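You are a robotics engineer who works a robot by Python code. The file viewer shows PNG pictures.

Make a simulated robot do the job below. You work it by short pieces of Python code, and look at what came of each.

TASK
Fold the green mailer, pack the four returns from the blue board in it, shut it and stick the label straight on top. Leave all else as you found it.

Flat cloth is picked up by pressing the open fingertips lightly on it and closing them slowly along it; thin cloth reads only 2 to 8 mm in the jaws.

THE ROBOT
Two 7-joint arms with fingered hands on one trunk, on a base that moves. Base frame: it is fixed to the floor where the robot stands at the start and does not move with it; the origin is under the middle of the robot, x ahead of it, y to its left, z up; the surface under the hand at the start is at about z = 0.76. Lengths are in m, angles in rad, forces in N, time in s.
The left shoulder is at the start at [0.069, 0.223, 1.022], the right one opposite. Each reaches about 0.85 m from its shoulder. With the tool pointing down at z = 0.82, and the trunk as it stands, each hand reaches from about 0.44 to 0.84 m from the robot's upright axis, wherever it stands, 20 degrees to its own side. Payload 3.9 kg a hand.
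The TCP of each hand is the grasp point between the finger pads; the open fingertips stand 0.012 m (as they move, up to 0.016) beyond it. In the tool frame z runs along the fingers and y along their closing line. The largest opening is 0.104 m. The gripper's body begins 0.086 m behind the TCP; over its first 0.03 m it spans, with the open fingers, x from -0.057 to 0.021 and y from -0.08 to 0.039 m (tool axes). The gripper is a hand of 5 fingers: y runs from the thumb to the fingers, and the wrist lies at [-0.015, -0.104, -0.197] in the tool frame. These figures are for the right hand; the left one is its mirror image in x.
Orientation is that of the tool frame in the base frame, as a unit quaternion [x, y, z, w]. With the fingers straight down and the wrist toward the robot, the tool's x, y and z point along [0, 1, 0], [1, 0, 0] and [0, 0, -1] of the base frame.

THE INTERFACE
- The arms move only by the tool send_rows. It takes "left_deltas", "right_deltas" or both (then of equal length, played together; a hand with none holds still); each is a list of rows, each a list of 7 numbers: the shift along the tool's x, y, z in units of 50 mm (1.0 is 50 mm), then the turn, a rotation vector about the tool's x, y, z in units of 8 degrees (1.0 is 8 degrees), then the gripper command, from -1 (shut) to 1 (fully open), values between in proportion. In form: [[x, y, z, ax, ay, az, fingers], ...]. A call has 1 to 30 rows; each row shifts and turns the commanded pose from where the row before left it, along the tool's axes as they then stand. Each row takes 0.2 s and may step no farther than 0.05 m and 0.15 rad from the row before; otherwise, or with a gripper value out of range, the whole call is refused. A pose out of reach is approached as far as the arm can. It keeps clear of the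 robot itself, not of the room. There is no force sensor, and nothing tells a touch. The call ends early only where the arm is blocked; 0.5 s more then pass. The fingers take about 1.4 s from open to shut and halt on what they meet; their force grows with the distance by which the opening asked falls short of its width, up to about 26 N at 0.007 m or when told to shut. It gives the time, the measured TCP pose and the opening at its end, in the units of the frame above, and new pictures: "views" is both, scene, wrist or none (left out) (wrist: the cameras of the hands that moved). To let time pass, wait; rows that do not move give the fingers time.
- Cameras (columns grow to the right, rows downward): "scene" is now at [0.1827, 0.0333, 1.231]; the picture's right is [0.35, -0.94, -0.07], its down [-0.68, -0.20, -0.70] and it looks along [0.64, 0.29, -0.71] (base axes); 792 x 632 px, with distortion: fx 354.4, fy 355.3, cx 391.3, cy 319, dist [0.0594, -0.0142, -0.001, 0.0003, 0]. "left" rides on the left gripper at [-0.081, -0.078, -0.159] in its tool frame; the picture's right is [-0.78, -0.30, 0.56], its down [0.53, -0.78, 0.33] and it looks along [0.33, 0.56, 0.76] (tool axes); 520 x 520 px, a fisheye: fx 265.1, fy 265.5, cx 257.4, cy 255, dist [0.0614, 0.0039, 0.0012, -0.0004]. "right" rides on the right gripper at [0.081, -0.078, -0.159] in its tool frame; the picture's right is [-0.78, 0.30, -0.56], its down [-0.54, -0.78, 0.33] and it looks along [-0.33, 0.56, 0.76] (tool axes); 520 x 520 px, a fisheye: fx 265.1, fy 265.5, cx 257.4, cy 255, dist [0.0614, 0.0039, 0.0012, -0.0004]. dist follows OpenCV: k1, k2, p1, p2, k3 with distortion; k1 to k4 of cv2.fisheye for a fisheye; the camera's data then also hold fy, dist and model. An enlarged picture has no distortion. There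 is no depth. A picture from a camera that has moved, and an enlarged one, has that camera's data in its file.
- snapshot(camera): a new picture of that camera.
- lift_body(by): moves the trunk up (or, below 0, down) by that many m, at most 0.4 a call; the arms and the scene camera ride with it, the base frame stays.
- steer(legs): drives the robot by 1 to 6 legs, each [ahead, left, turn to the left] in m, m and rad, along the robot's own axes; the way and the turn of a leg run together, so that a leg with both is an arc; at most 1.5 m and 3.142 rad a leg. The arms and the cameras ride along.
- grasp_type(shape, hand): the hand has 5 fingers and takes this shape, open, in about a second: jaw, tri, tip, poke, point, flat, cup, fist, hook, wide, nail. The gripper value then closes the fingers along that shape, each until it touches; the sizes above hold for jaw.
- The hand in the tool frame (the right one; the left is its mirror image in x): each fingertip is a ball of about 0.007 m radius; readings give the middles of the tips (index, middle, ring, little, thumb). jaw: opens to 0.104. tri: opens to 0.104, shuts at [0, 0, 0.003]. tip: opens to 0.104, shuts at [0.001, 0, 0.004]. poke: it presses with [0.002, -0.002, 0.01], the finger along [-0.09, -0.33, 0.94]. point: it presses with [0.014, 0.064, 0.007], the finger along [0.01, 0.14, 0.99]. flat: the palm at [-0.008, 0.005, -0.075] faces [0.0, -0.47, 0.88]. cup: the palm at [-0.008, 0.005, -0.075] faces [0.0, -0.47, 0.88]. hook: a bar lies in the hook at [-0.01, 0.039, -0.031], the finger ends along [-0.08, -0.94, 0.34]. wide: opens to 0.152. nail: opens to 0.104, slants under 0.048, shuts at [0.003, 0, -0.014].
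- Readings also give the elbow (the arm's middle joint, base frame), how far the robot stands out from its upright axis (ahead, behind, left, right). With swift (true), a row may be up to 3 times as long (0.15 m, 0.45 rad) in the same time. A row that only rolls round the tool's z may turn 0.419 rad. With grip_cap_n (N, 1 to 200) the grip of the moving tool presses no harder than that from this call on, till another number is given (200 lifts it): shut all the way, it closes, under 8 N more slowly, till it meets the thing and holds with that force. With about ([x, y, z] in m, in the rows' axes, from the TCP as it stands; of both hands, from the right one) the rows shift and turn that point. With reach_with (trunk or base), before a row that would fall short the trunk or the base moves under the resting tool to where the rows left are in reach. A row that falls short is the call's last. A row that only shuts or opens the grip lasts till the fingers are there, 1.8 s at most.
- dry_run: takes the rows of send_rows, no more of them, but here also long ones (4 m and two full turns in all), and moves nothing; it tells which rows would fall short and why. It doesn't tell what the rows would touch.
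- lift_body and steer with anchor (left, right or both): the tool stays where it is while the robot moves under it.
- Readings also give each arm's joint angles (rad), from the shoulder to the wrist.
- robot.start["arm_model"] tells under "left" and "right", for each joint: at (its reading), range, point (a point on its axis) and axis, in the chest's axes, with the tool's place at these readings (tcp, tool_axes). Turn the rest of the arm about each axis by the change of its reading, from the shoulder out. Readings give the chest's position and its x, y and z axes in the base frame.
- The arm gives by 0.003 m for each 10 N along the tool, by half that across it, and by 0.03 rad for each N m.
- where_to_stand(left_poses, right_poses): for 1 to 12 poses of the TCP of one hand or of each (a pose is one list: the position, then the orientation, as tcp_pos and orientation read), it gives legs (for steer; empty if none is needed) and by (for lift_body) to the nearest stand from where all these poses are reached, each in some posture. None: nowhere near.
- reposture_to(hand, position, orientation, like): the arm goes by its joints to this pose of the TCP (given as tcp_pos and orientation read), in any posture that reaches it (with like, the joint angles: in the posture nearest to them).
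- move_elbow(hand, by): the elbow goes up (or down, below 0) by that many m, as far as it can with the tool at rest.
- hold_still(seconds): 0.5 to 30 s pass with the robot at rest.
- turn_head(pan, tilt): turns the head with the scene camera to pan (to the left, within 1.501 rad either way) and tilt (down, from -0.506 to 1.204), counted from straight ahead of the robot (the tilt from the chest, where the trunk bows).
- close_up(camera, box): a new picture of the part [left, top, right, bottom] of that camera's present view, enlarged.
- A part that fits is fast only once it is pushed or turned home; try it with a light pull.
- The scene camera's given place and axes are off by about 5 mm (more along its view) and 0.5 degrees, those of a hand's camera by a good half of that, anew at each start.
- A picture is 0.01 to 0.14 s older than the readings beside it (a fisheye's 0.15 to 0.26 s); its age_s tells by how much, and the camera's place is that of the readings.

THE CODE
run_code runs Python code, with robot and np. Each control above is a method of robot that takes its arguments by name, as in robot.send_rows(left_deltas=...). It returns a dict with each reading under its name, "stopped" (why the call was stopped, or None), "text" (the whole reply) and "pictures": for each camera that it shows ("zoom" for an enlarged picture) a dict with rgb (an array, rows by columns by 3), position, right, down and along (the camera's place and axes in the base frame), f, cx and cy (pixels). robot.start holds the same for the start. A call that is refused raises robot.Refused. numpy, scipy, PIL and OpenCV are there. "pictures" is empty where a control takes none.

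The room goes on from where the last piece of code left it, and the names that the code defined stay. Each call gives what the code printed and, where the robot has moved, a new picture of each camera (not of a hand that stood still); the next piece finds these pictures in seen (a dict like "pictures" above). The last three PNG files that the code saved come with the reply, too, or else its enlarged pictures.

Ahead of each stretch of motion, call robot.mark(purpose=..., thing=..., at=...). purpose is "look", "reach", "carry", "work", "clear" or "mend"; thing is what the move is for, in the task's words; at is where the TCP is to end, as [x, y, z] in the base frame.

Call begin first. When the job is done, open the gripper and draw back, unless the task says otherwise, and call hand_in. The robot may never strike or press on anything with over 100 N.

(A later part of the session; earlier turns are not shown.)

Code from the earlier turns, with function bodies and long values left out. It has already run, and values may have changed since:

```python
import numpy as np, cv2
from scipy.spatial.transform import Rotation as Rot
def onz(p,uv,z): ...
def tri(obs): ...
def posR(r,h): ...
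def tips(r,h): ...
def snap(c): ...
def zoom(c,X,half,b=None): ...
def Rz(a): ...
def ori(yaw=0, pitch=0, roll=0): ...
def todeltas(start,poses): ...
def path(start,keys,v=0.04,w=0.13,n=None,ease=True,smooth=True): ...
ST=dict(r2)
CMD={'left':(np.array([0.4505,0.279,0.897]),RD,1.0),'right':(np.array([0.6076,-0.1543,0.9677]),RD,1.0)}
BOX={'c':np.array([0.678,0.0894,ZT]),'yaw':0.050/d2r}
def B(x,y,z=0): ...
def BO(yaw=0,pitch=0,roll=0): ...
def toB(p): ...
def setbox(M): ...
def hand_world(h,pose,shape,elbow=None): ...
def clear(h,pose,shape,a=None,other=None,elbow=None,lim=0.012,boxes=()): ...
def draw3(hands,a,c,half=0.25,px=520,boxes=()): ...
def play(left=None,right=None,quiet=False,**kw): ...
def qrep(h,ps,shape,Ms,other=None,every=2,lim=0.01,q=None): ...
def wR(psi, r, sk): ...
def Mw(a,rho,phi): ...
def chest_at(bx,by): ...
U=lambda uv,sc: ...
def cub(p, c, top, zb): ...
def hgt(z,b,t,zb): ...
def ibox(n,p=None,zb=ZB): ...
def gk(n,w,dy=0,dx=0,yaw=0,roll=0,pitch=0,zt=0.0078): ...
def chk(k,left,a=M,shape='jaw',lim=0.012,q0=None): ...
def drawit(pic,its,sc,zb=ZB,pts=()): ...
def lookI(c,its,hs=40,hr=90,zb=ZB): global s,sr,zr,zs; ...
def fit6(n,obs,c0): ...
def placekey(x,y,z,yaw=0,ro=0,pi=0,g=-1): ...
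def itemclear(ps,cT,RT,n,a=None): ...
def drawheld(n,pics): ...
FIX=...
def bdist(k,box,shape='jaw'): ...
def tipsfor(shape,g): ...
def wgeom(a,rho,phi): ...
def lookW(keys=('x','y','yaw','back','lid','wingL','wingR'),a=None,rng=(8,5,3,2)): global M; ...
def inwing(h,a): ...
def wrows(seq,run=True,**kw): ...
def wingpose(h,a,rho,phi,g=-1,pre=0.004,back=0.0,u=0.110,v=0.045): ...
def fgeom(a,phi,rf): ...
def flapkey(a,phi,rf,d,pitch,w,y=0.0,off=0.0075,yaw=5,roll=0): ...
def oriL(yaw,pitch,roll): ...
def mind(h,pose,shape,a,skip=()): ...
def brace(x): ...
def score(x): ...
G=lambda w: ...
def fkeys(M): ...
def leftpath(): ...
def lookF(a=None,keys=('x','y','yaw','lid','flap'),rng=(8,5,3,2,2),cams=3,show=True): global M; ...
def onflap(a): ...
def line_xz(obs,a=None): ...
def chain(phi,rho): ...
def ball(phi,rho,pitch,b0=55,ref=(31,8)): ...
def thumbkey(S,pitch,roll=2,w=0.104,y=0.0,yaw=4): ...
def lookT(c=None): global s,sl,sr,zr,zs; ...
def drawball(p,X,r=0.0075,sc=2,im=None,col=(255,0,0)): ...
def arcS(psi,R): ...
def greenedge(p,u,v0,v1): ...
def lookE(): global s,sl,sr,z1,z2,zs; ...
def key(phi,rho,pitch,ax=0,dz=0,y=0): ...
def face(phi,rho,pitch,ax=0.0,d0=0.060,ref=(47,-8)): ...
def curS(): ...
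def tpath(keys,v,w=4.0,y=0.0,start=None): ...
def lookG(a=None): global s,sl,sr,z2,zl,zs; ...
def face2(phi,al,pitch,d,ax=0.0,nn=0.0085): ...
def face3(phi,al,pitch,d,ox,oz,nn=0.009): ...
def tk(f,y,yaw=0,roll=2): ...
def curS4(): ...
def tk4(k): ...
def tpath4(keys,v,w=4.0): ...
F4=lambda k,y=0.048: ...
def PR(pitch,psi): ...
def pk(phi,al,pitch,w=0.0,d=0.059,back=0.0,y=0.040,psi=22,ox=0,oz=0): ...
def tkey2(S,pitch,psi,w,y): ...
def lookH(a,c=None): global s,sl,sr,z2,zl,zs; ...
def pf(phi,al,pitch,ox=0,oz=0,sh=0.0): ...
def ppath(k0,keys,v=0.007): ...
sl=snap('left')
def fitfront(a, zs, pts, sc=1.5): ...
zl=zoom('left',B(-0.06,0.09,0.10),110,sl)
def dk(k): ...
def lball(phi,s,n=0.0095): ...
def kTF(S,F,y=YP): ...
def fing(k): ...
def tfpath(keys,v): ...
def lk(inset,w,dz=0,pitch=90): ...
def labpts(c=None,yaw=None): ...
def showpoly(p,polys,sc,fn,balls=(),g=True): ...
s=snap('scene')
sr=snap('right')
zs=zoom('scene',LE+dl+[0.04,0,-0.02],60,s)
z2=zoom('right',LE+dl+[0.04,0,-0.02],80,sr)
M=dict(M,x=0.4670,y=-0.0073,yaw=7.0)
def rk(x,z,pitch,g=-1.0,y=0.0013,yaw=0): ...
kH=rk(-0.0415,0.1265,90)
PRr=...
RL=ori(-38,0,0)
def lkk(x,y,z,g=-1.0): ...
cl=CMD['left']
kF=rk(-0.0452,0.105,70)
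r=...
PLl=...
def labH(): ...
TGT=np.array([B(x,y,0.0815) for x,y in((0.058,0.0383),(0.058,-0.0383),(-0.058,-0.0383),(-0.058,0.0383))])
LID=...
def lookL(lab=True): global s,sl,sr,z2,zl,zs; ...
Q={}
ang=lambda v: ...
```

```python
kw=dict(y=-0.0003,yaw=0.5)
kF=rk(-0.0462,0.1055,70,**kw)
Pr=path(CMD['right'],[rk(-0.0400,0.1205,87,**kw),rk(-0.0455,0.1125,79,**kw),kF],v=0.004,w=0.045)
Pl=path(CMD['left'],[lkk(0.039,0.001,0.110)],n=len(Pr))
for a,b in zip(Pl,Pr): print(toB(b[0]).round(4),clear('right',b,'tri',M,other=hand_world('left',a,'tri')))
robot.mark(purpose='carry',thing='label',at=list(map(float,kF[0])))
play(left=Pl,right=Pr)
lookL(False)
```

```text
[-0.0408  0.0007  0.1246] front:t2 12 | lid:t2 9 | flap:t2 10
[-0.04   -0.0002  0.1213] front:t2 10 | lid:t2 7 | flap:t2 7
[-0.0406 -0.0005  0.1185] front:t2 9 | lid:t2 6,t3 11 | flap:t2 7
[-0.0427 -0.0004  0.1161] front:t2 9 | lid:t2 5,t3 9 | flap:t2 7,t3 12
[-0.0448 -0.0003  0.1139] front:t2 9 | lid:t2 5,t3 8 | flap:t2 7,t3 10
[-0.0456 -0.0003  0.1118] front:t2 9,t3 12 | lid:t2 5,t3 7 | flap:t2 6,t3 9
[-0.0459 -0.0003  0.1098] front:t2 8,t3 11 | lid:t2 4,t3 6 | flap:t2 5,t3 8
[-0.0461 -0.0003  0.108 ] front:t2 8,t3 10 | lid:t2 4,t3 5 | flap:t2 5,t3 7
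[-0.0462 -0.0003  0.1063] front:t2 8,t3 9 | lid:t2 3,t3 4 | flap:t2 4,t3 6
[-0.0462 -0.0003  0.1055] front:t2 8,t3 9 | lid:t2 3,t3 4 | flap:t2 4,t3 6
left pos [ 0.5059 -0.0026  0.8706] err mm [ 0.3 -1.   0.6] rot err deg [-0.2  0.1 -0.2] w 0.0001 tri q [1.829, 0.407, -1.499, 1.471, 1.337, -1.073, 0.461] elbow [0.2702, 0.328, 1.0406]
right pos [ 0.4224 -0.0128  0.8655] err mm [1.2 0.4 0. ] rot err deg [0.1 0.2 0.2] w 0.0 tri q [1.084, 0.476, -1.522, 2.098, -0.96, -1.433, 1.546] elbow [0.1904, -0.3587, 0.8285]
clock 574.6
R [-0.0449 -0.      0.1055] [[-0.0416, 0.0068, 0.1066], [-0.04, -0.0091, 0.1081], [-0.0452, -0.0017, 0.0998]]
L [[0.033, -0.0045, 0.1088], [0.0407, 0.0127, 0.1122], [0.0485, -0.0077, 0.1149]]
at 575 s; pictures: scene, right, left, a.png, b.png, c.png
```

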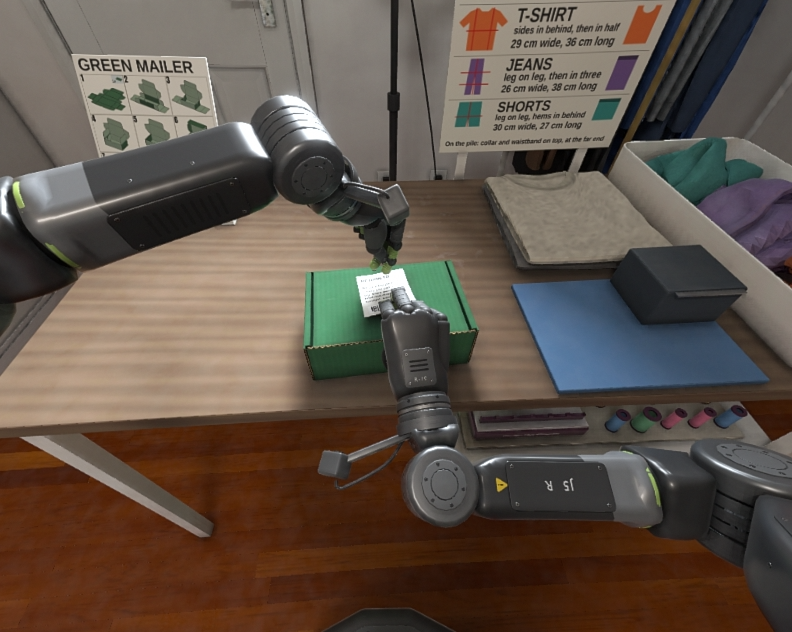

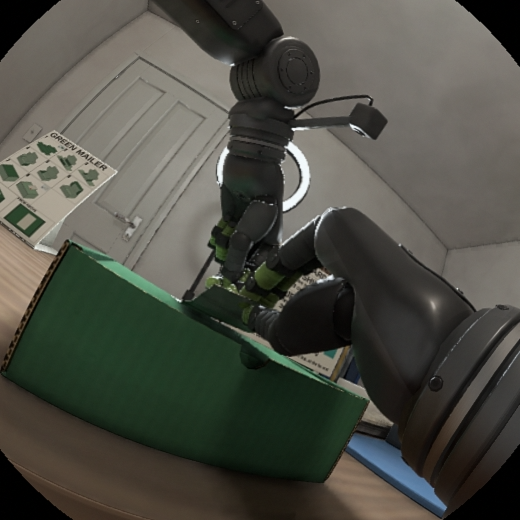

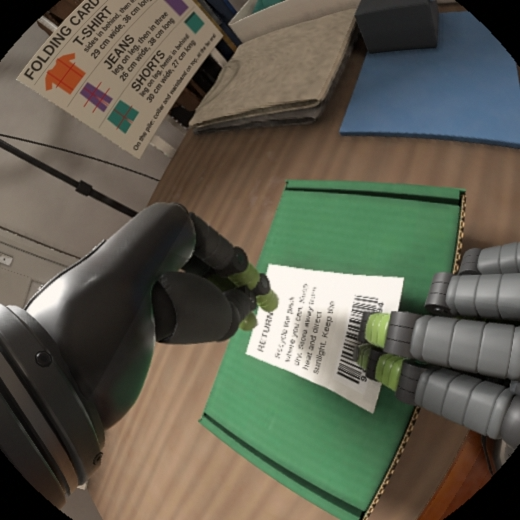

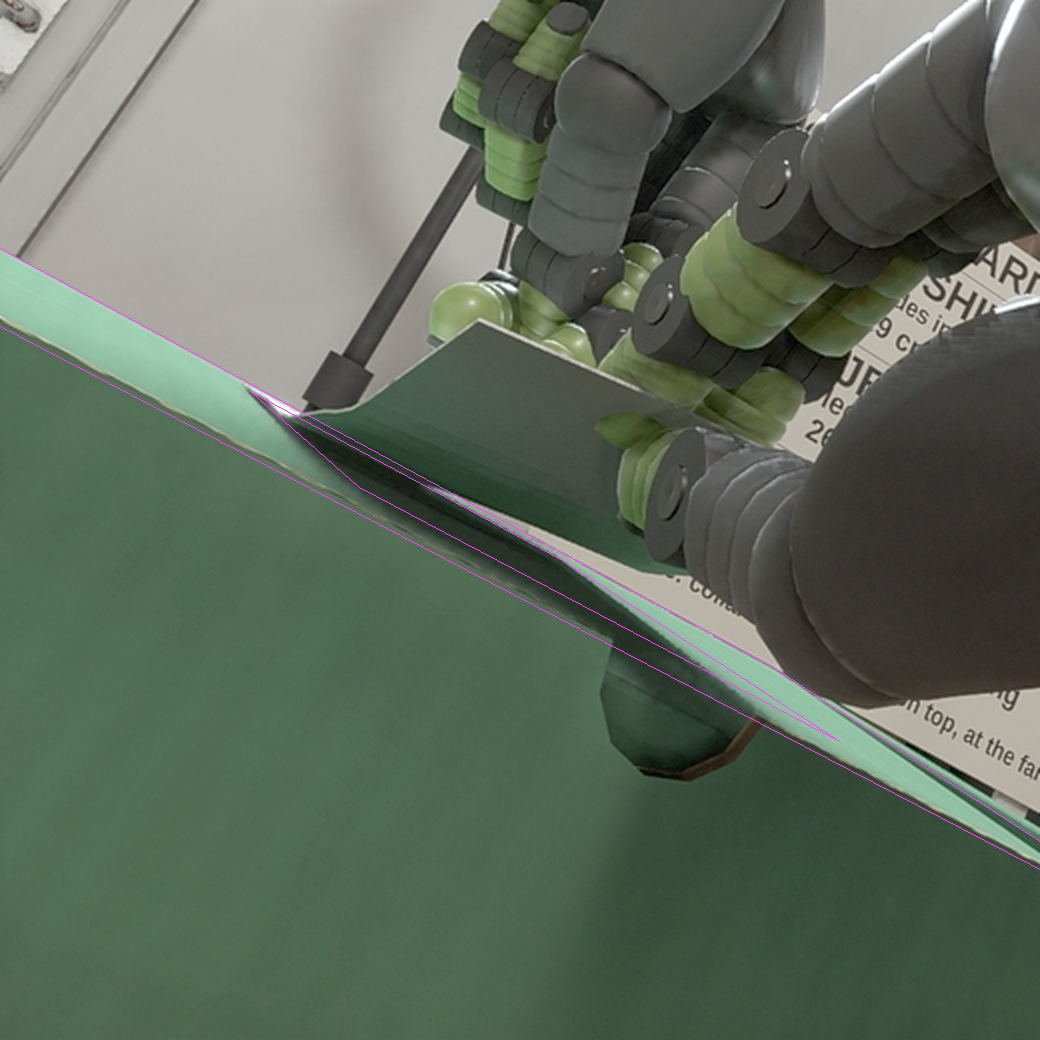

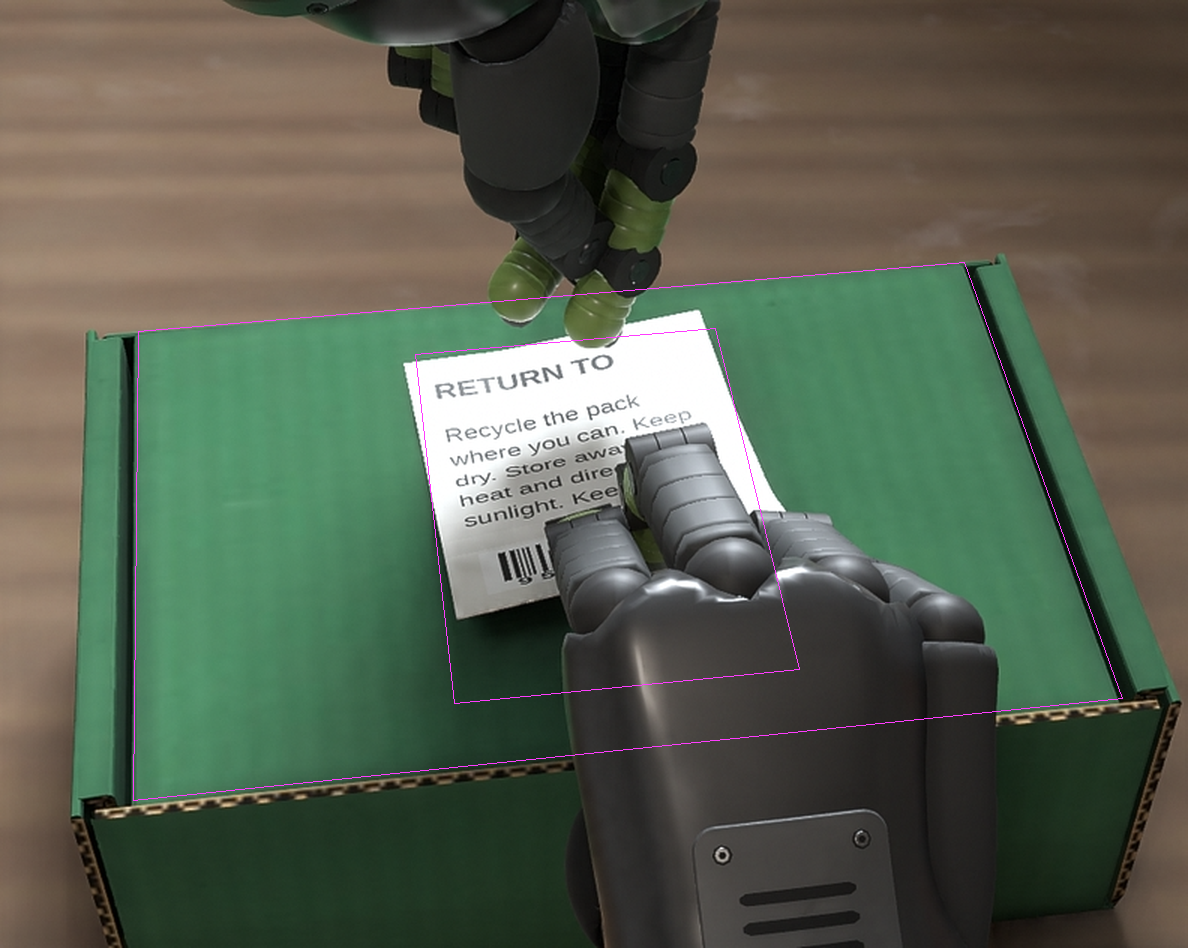

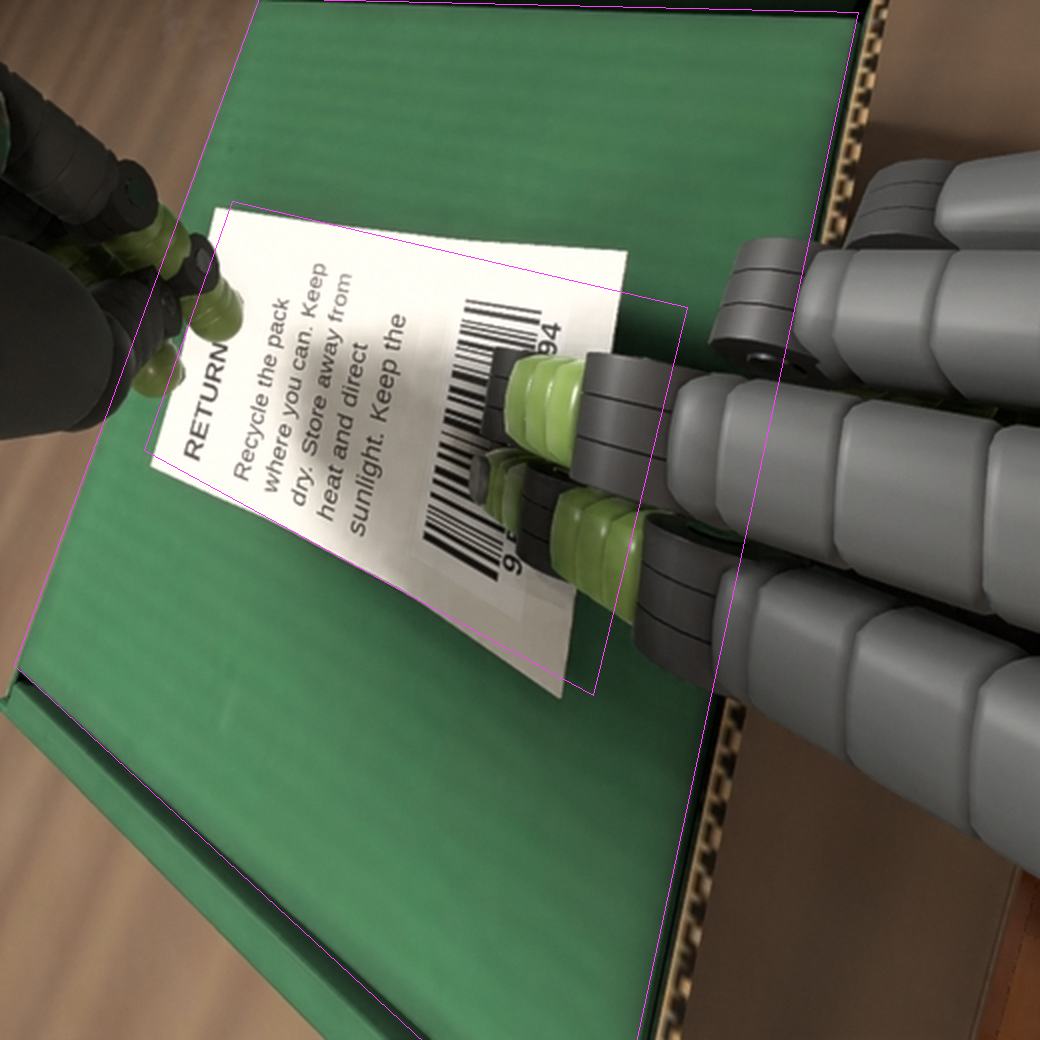

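```python
Q={}
for nm,o in (('FL',[(zs,U((404,363),1.5)),(zl,U((150,466),2)),(z2,U((246,386),2))]),('FR',[(zs,U((699,310),1.5)),(zl,U((216,208),2))]),('NL',[(zs,U((457,618),1.5)),(zl,U((561,698),2)),(z2,U((476,320),2))])):
    Q[nm]=toB(tri(o)[0]);print(nm,Q[nm].round(4),toB(tri(o[:2])[0]).round(4))
for z in (0.108,0.112,0.116,0.12): X=toB(onz(zl,U((627,252),2),0.76+z));print(X.round(4),np.linalg.norm(X-Q['NL']))
print('long',ang(Q['FL']-Q['NL']),'short',ang(Q['FL']-Q['FR'])-90,np.linalg.norm(Q['FL']-Q['FR']))
print(ST['right_fingertips'],ST['left_fingertips'])
```

```text
FL [0.0538 0.0409 0.0823] [0.0539 0.0413 0.0824]
FR [ 0.0583 -0.034   0.0879] [ 0.0583 -0.034   0.0879]
NL [-0.0552  0.0359  0.1057] [-0.0551  0.036   0.1056]
[-0.0488 -0.0406  0.108 ] 0.07681719540189531
[-0.0493 -0.0396  0.112 ] 0.07601127079606587
[-0.0499 -0.0387  0.116 ] 0.07542600724198101
[-0.0504 -0.0377  0.12  ] 0.07506656613111133
long 2.664797169728881 short 3.471774426069217 0.07525755770987318
[[0.0068, 0.0022, 0.0028], [-0.0091, 0.0041, 0.0036], [-0.0243, -0.0041, -0.0663], [-0.0371, -0.0061, -0.0703], [-0.0017, -0.0054, 0.0017]] [[-0.0075, -0.0012, 0.0018], [0.0101, -0.008, -0.0016], [0.0253, -0.0034, -0.0651], [0.0366, -0.0064, -0.0705], [0.0012, 0.012, -0.0043]]
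at 575 s; pictures: none, as the robot has not moved
```

```python
c=CMD['right'];Rb=Rz(BOX['yaw'])
kA=(B(-0.0465,0.0030,0.1048),Rot.from_rotvec(Rb.apply([0.072,0,-0.058]))*c[1],-1.0)
Pr=path(c,[kA],n=7)
cl=CMD['left'];Pl=[(cl[0],cl[1],G(w)) for w in (0.010,0.020,0.026,0.026,0.018,0.010,0.004)]
robot.mark(purpose='mend',thing='label',at=list(map(float,kA[0])))
play(left=Pl,right=Pr,grip_cap_n=7)
lookL(False);print(ST['right_fingertips'],ST['left_fingertips'])
```

```text
left pos [ 0.506  -0.0026  0.8708] err mm [ 0.4 -1.   0.8] rot err deg [-0.2  0.1 -0.2] w 0.0022 tri q [1.829, 0.407, -1.499, 1.471, 1.337, -1.073, 0.461] elbow [0.2702, 0.328, 1.0406]
right pos [ 0.4224 -0.0111  0.8647] err mm [ 1.9 -1.1 -0.1] rot err deg [-0.1 -0.1  0.2] w 0.0 tri q [1.047, 0.419, -1.497, 2.063, -0.991, -1.501, 1.564] elbow [0.1876, -0.3434, 0.816]
clock 577.2
R [-0.0447  0.0017  0.1047] [[-0.0392, 0.0092, 0.1076], [-0.0404, -0.0072, 0.1062], [-0.0446, 0.0021, 0.0962]]
L [[0.0351, -0.0075, 0.1094], [0.0426, 0.0101, 0.1145], [0.0466, -0.0071, 0.1148]]
[[0.008, 0.004, 0.0041], [-0.0085, 0.0036, 0.0037], [-0.0243, -0.0041, -0.0663], [-0.0371, -0.0061, -0.0703], [-0.0002, -0.008, 0.003]] [[-0.0082, 0.0023, 0.0014], [0.0095, -0.0049, -0.0037], [0.0246, -0.0065, -0.0562], [0.0367, -0.0079, -0.0626], [0.0002, 0.0101, -0.004]]
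at 577 s; pictures: scene, right, a.png, b.png, c.png
```

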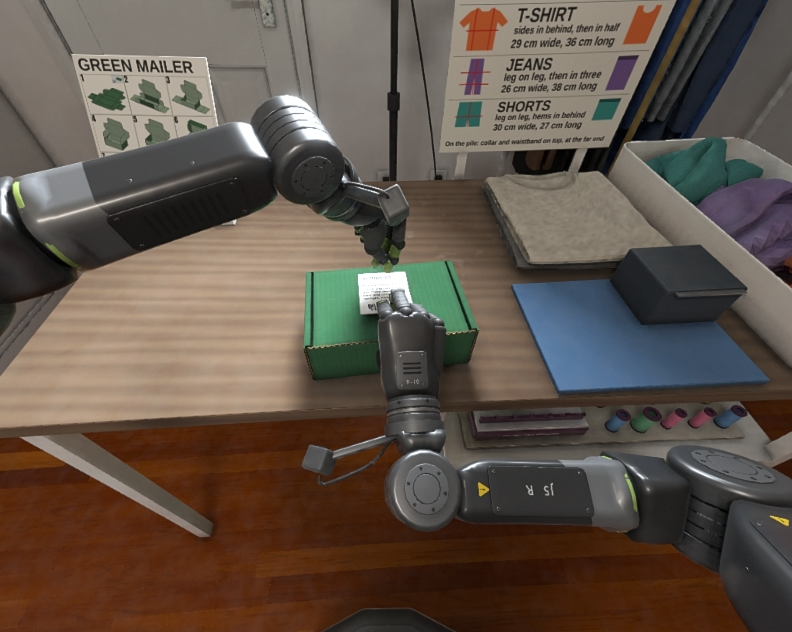

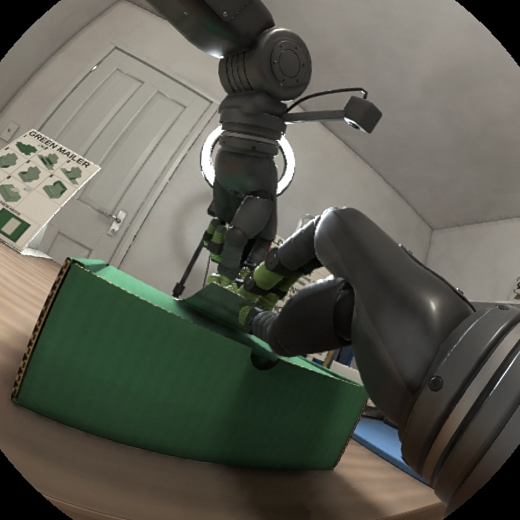

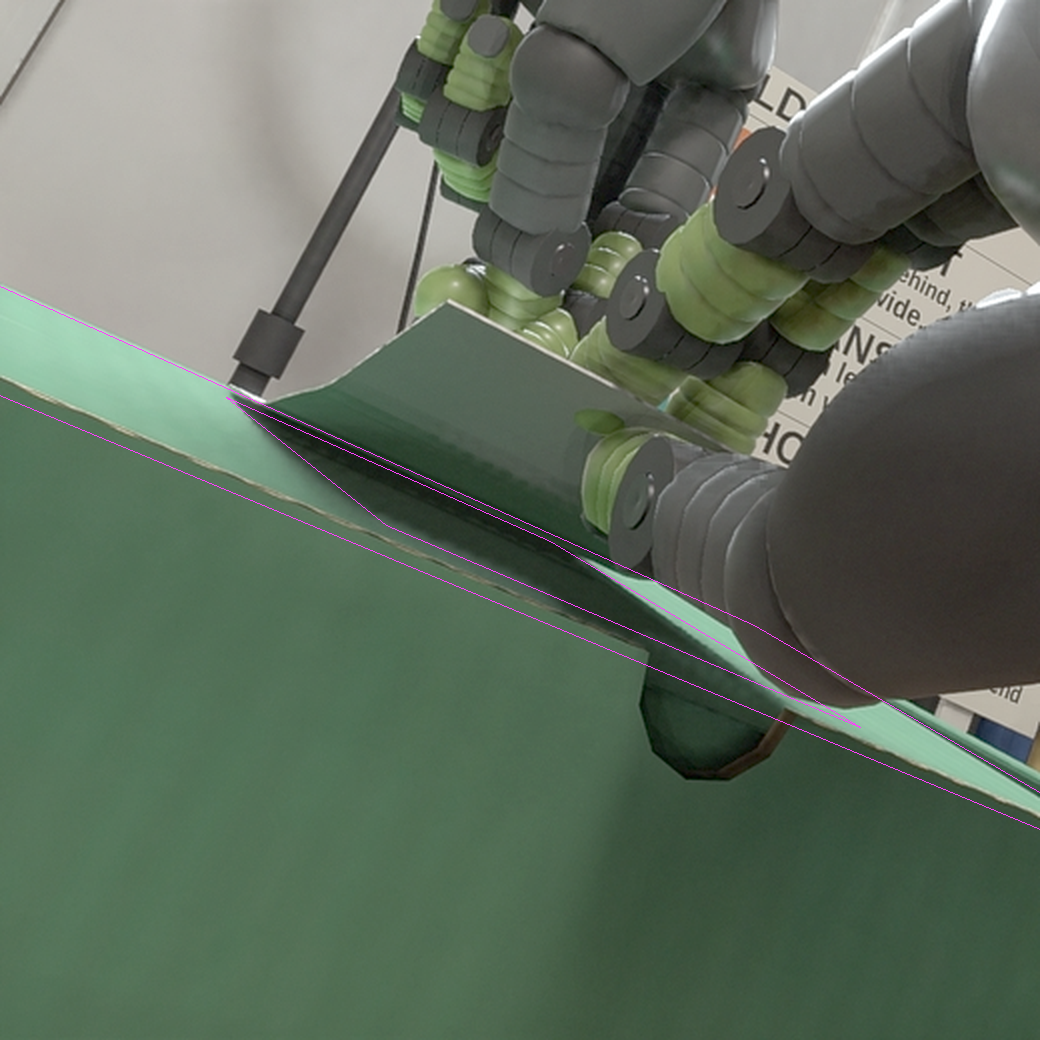

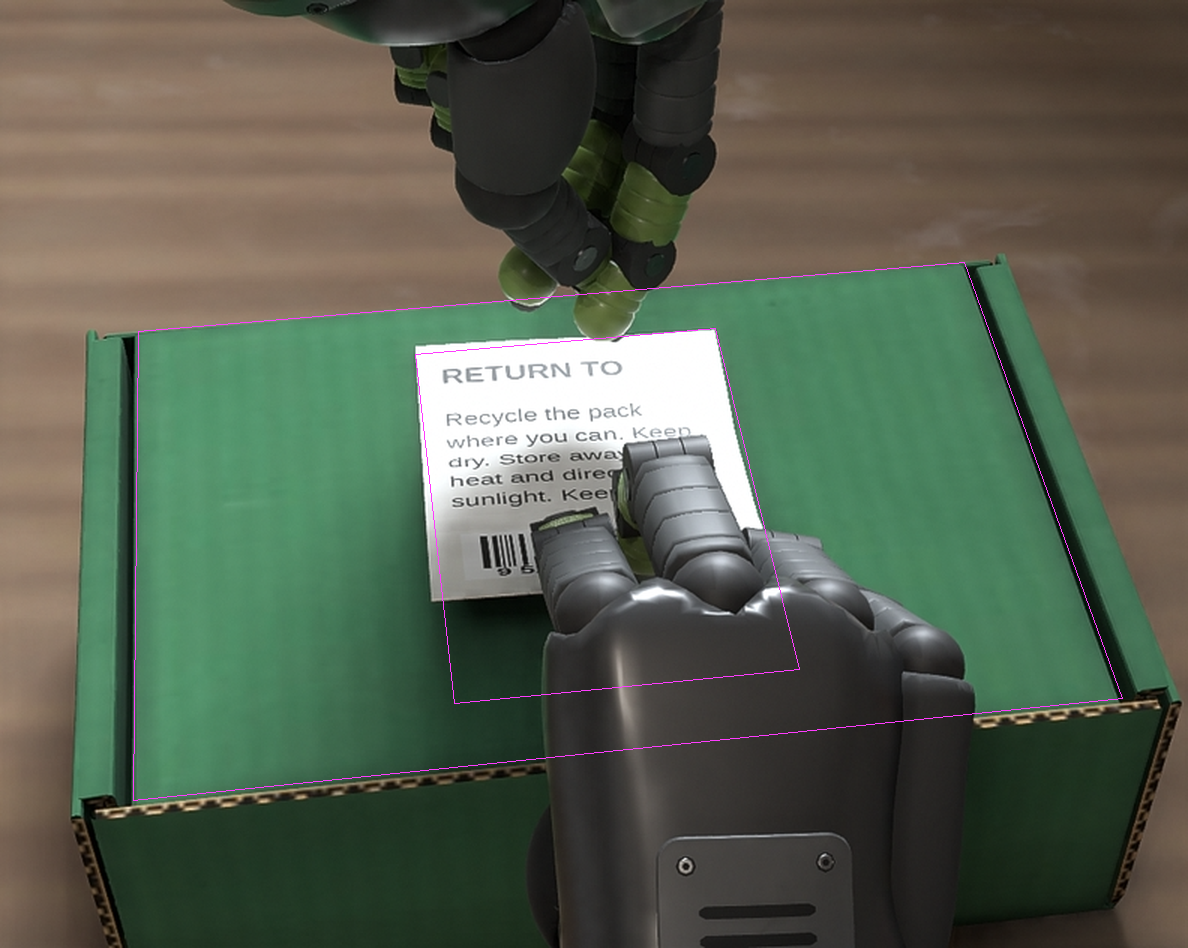

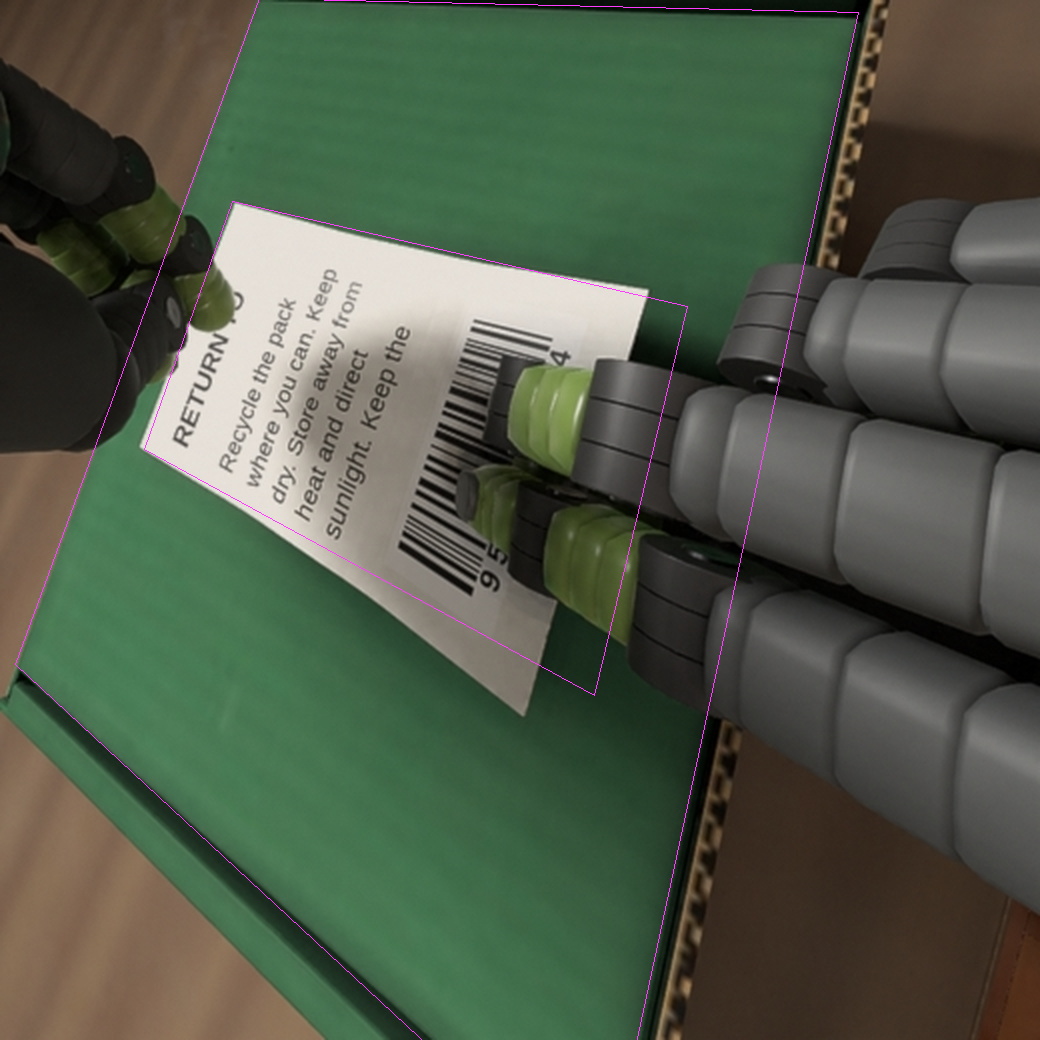

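```python
Q={}
for nm,o in (('FL',[(zs,U((415,346),1.5)),(zl,U((140,447),2))]),('FR',[(zs,U((715,328),1.5)),(zl,U((234,202),2))]),('NL',[(zs,U((431,601),1.5)),(zl,U((525,717),2))])):
    Q[nm]=toB(tri(o)[0]);print(nm,Q[nm].round(4))
for z in (0.100,0.104,0.108): X=toB(onz(zl,U((648,290),2),0.76+z));print(X.round(4),np.linalg.norm(X-Q['NL']),ang(Q['FR']-X))
print('long',ang(Q['FL']-Q['NL']),'short',ang(Q['FL']-Q['FR'])-90,np.linalg.norm(Q['FL']-Q['FR']))
```

```text
FL [0.0587 0.0381 0.0834]
FR [ 0.0561 -0.0378  0.0835]
NL [-0.0511  0.0411  0.1073]
[-0.0526 -0.0361  0.1   ] 0.07756529987134568 -0.9145473978713312
[-0.053  -0.0352  0.104 ] 0.07646894459376803 -1.3486296372219182
[-0.0534 -0.0344  0.108 ] 0.07558009197411117 -1.7792971784085136
long -1.6052693355449303 short -2.0202355854635385 0.07591120018511327
at 577 s; pictures: none, as the robot has not moved
```

```python
c=CMD['right']
kA=(B(-0.0462,0.0000,0.1045),Rot.from_rotvec(Rb.apply([-0.022,0,0.029]))*c[1],-1.0)
Pr=path(c,[kA],n=7)
cl=CMD['left'];Pl=[(cl[0],cl[1],G(w)) for w in (0.02,0.035,0.05,0.06,0.06,0.06,0.06)]
robot.mark(purpose='mend',thing='label',at=list(map(float,kA[0])))
play(left=Pl,right=Pr)
lookL(False);print(ST['right_fingertips'],ST['left_fingertips'])
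```

```text
left pos [ 0.506  -0.0026  0.8705] err mm [ 0.4 -1.   0.5] rot err deg [-0.2  0.1 -0.2] w 0.0578 tri q [1.829, 0.407, -1.499, 1.471, 1.337, -1.073, 0.461] elbow [0.2702, 0.328, 1.0406]
right pos [ 0.422  -0.0129  0.8639] err mm [ 0.9  0.  -0.6] rot err deg [ 0.1 -0.   0.1] w 0.0 tri q [1.054, 0.449, -1.504, 2.073, -0.988, -1.466, 1.571] elbow [0.187, -0.3549, 0.8219]
clock 579.0
R [-0.0453 -0.0001  0.1039] [[-0.04, 0.0077, 0.1067], [-0.0408, -0.0088, 0.1056], [-0.0453, 0.0002, 0.0954]]
L [[0.0586, -0.0322, 0.1064], [0.0714, -0.0201, 0.1071], [0.0128, 0.0261, 0.1074]]
[[0.008, 0.004, 0.0041], [-0.0085, 0.0036, 0.0037], [-0.0243, -0.0041, -0.0663], [-0.0371, -0.0061, -0.0703], [-0.0002, -0.008, 0.003]] [[-0.0089, 0.0364, 0.0042], [0.0087, 0.0368, 0.0034], [0.0246, -0.0065, -0.0562], [0.0367, -0.0079, -0.0626], [-0.0003, -0.0373, 0.0031]]
at 579 s; pictures: scene, right, left, a.png, b.png, c.png
```

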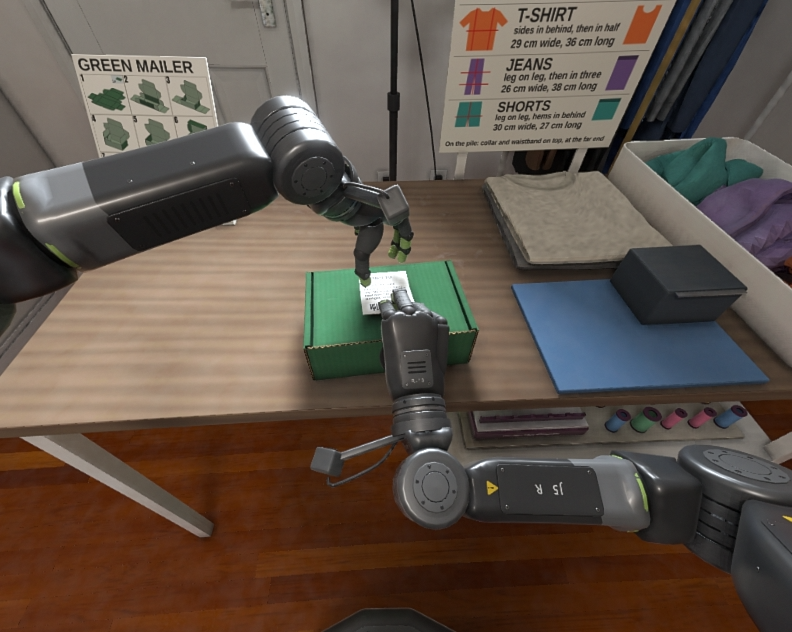

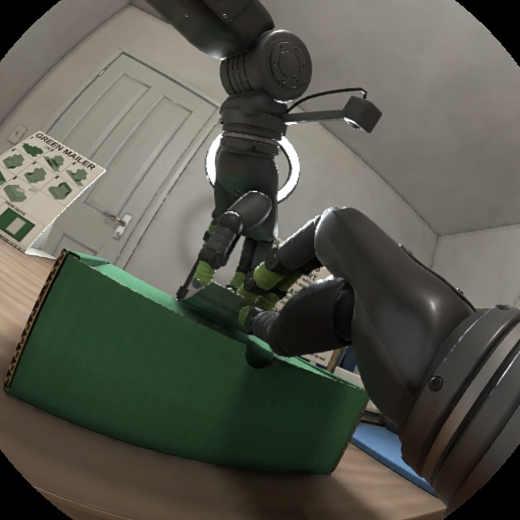

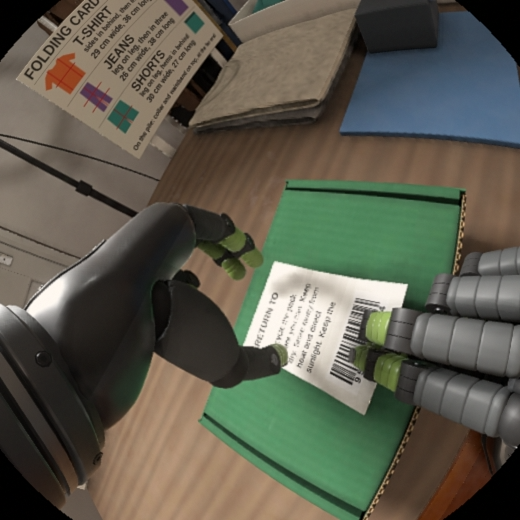

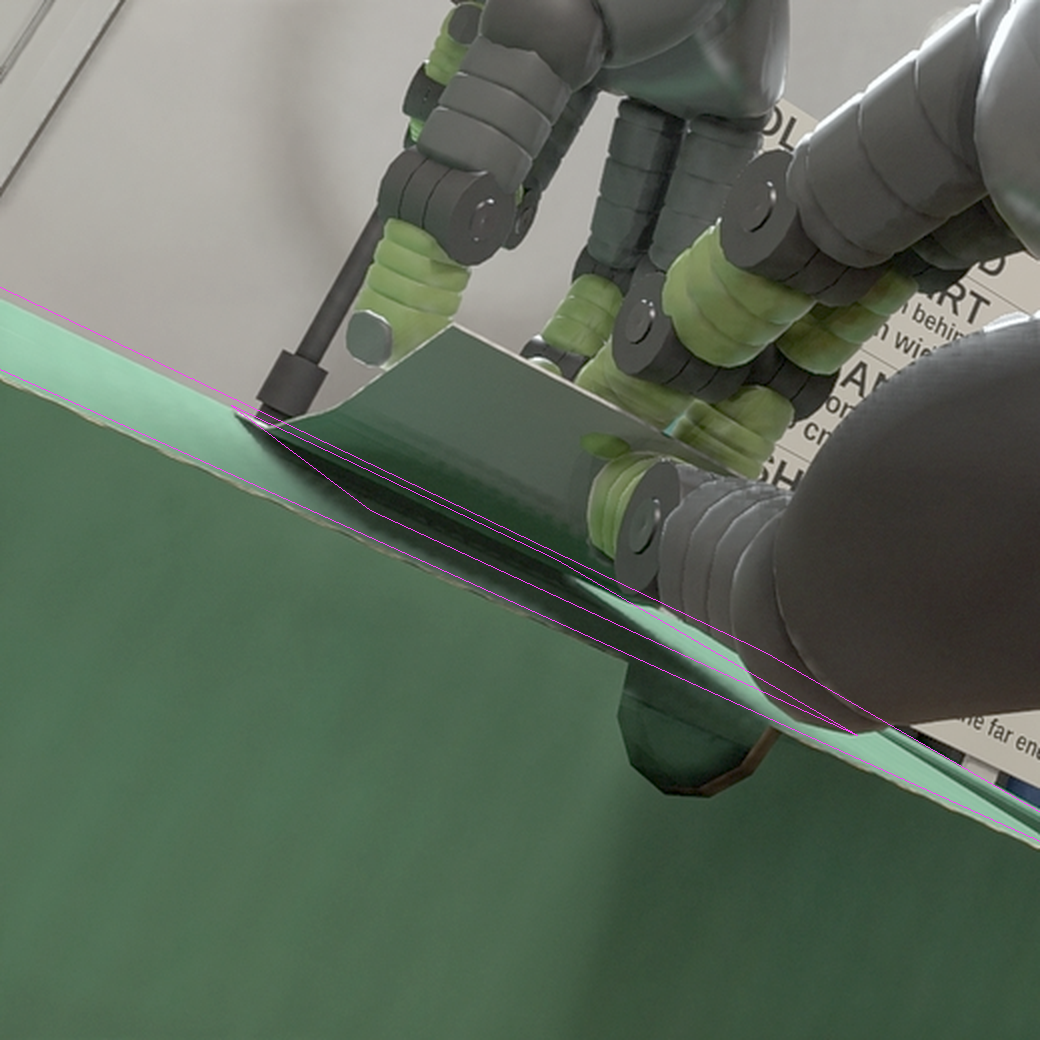

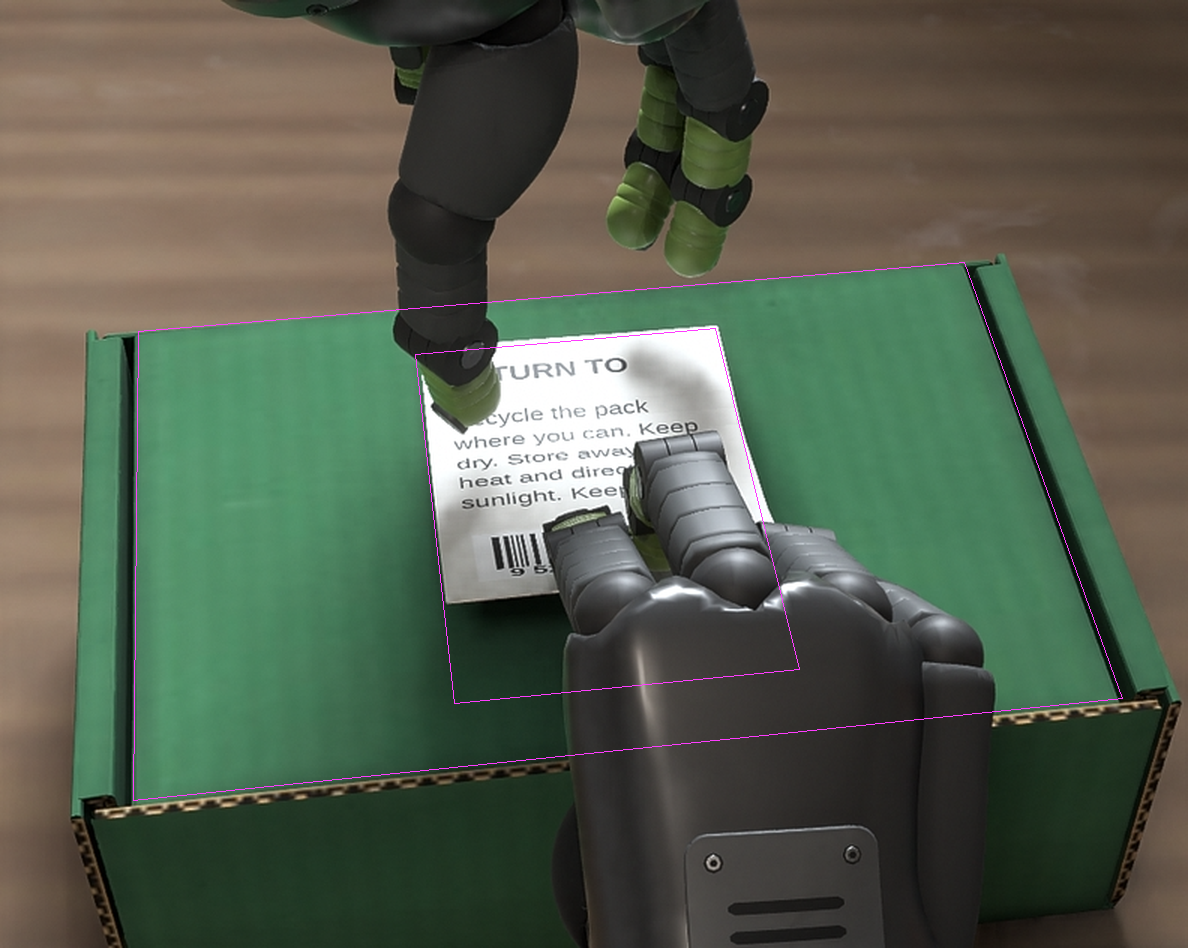

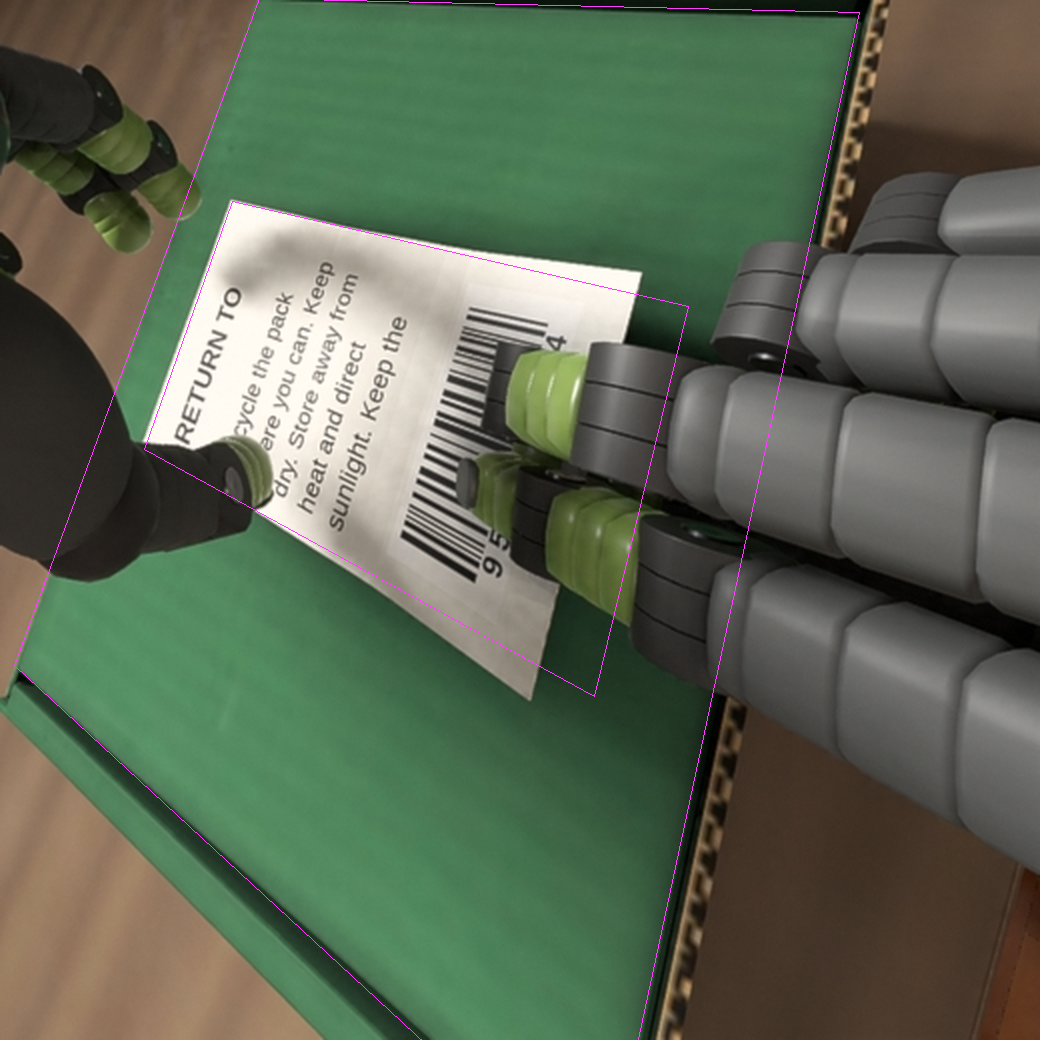

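```python
NL=toB(tri([(zs,U((446,603),1.5)),(zl,U((531,700),2))])[0]);FR=toB(tri([(zs,U((718,325),1.5)),(zl,U((231,200),2))])[0]);NR=toB(onz(zl,U((642,272),2),0.76+NL[2]-0.001));print(NL.round(4),NR.round(4),FR.round(4),ang(FR-NR),ang(NL-NR)-90)
gP=G(0.005)
Pl=[lkk(0.039,0.001,z,G(w)) for z,w in ((0.109,0.045),(0.107,0.030),(0.105,0.016),(0.102,0.005),(0.099,0.005),(0.096,0.005),(0.0935,0.005),(0.0915,0.005),(0.0895,0.005),(0.0885,0.005))]
robot.mark(purpose='work',thing='label',at=list(map(float,Pl[-1][0])))
play(left=Pl)
lookL(False);print(ST['left_fingertips'])
```

```text
[-0.0512  0.0382  0.1065] [-0.0515 -0.038   0.1055] [ 0.0577 -0.0386  0.0829] -0.3195125422985835 -0.2112816305897809
left pos [ 0.5055 -0.0026  0.8522] err mm [-0.1 -1.   3.7] rot err deg [-0.2 -0.2 -0. ] w 0.0048 tri q [1.796, 0.41, -1.508, 1.478, 1.302, -1.045, 0.471] elbow [0.2706, 0.3268, 1.0284]
clock 582.2
R [-0.0453 -0.0001  0.1037] [[-0.04, 0.0077, 0.1065], [-0.0408, -0.0088, 0.1054], [-0.0453, 0.0002, 0.0952]]
L [[0.0381, -0.0121, 0.0885], [0.0512, 0.0001, 0.0879], [0.0317, 0.007, 0.0891]]
[[-0.009, 0.008, 0.0037], [0.0089, 0.0087, 0.0043], [0.0255, -0.0067, -0.0549], [0.0367, -0.0085, -0.0605], [0.0, -0.01, 0.0031]]
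at 582 s; pictures: scene, left, a.png, b.png, c.png
```

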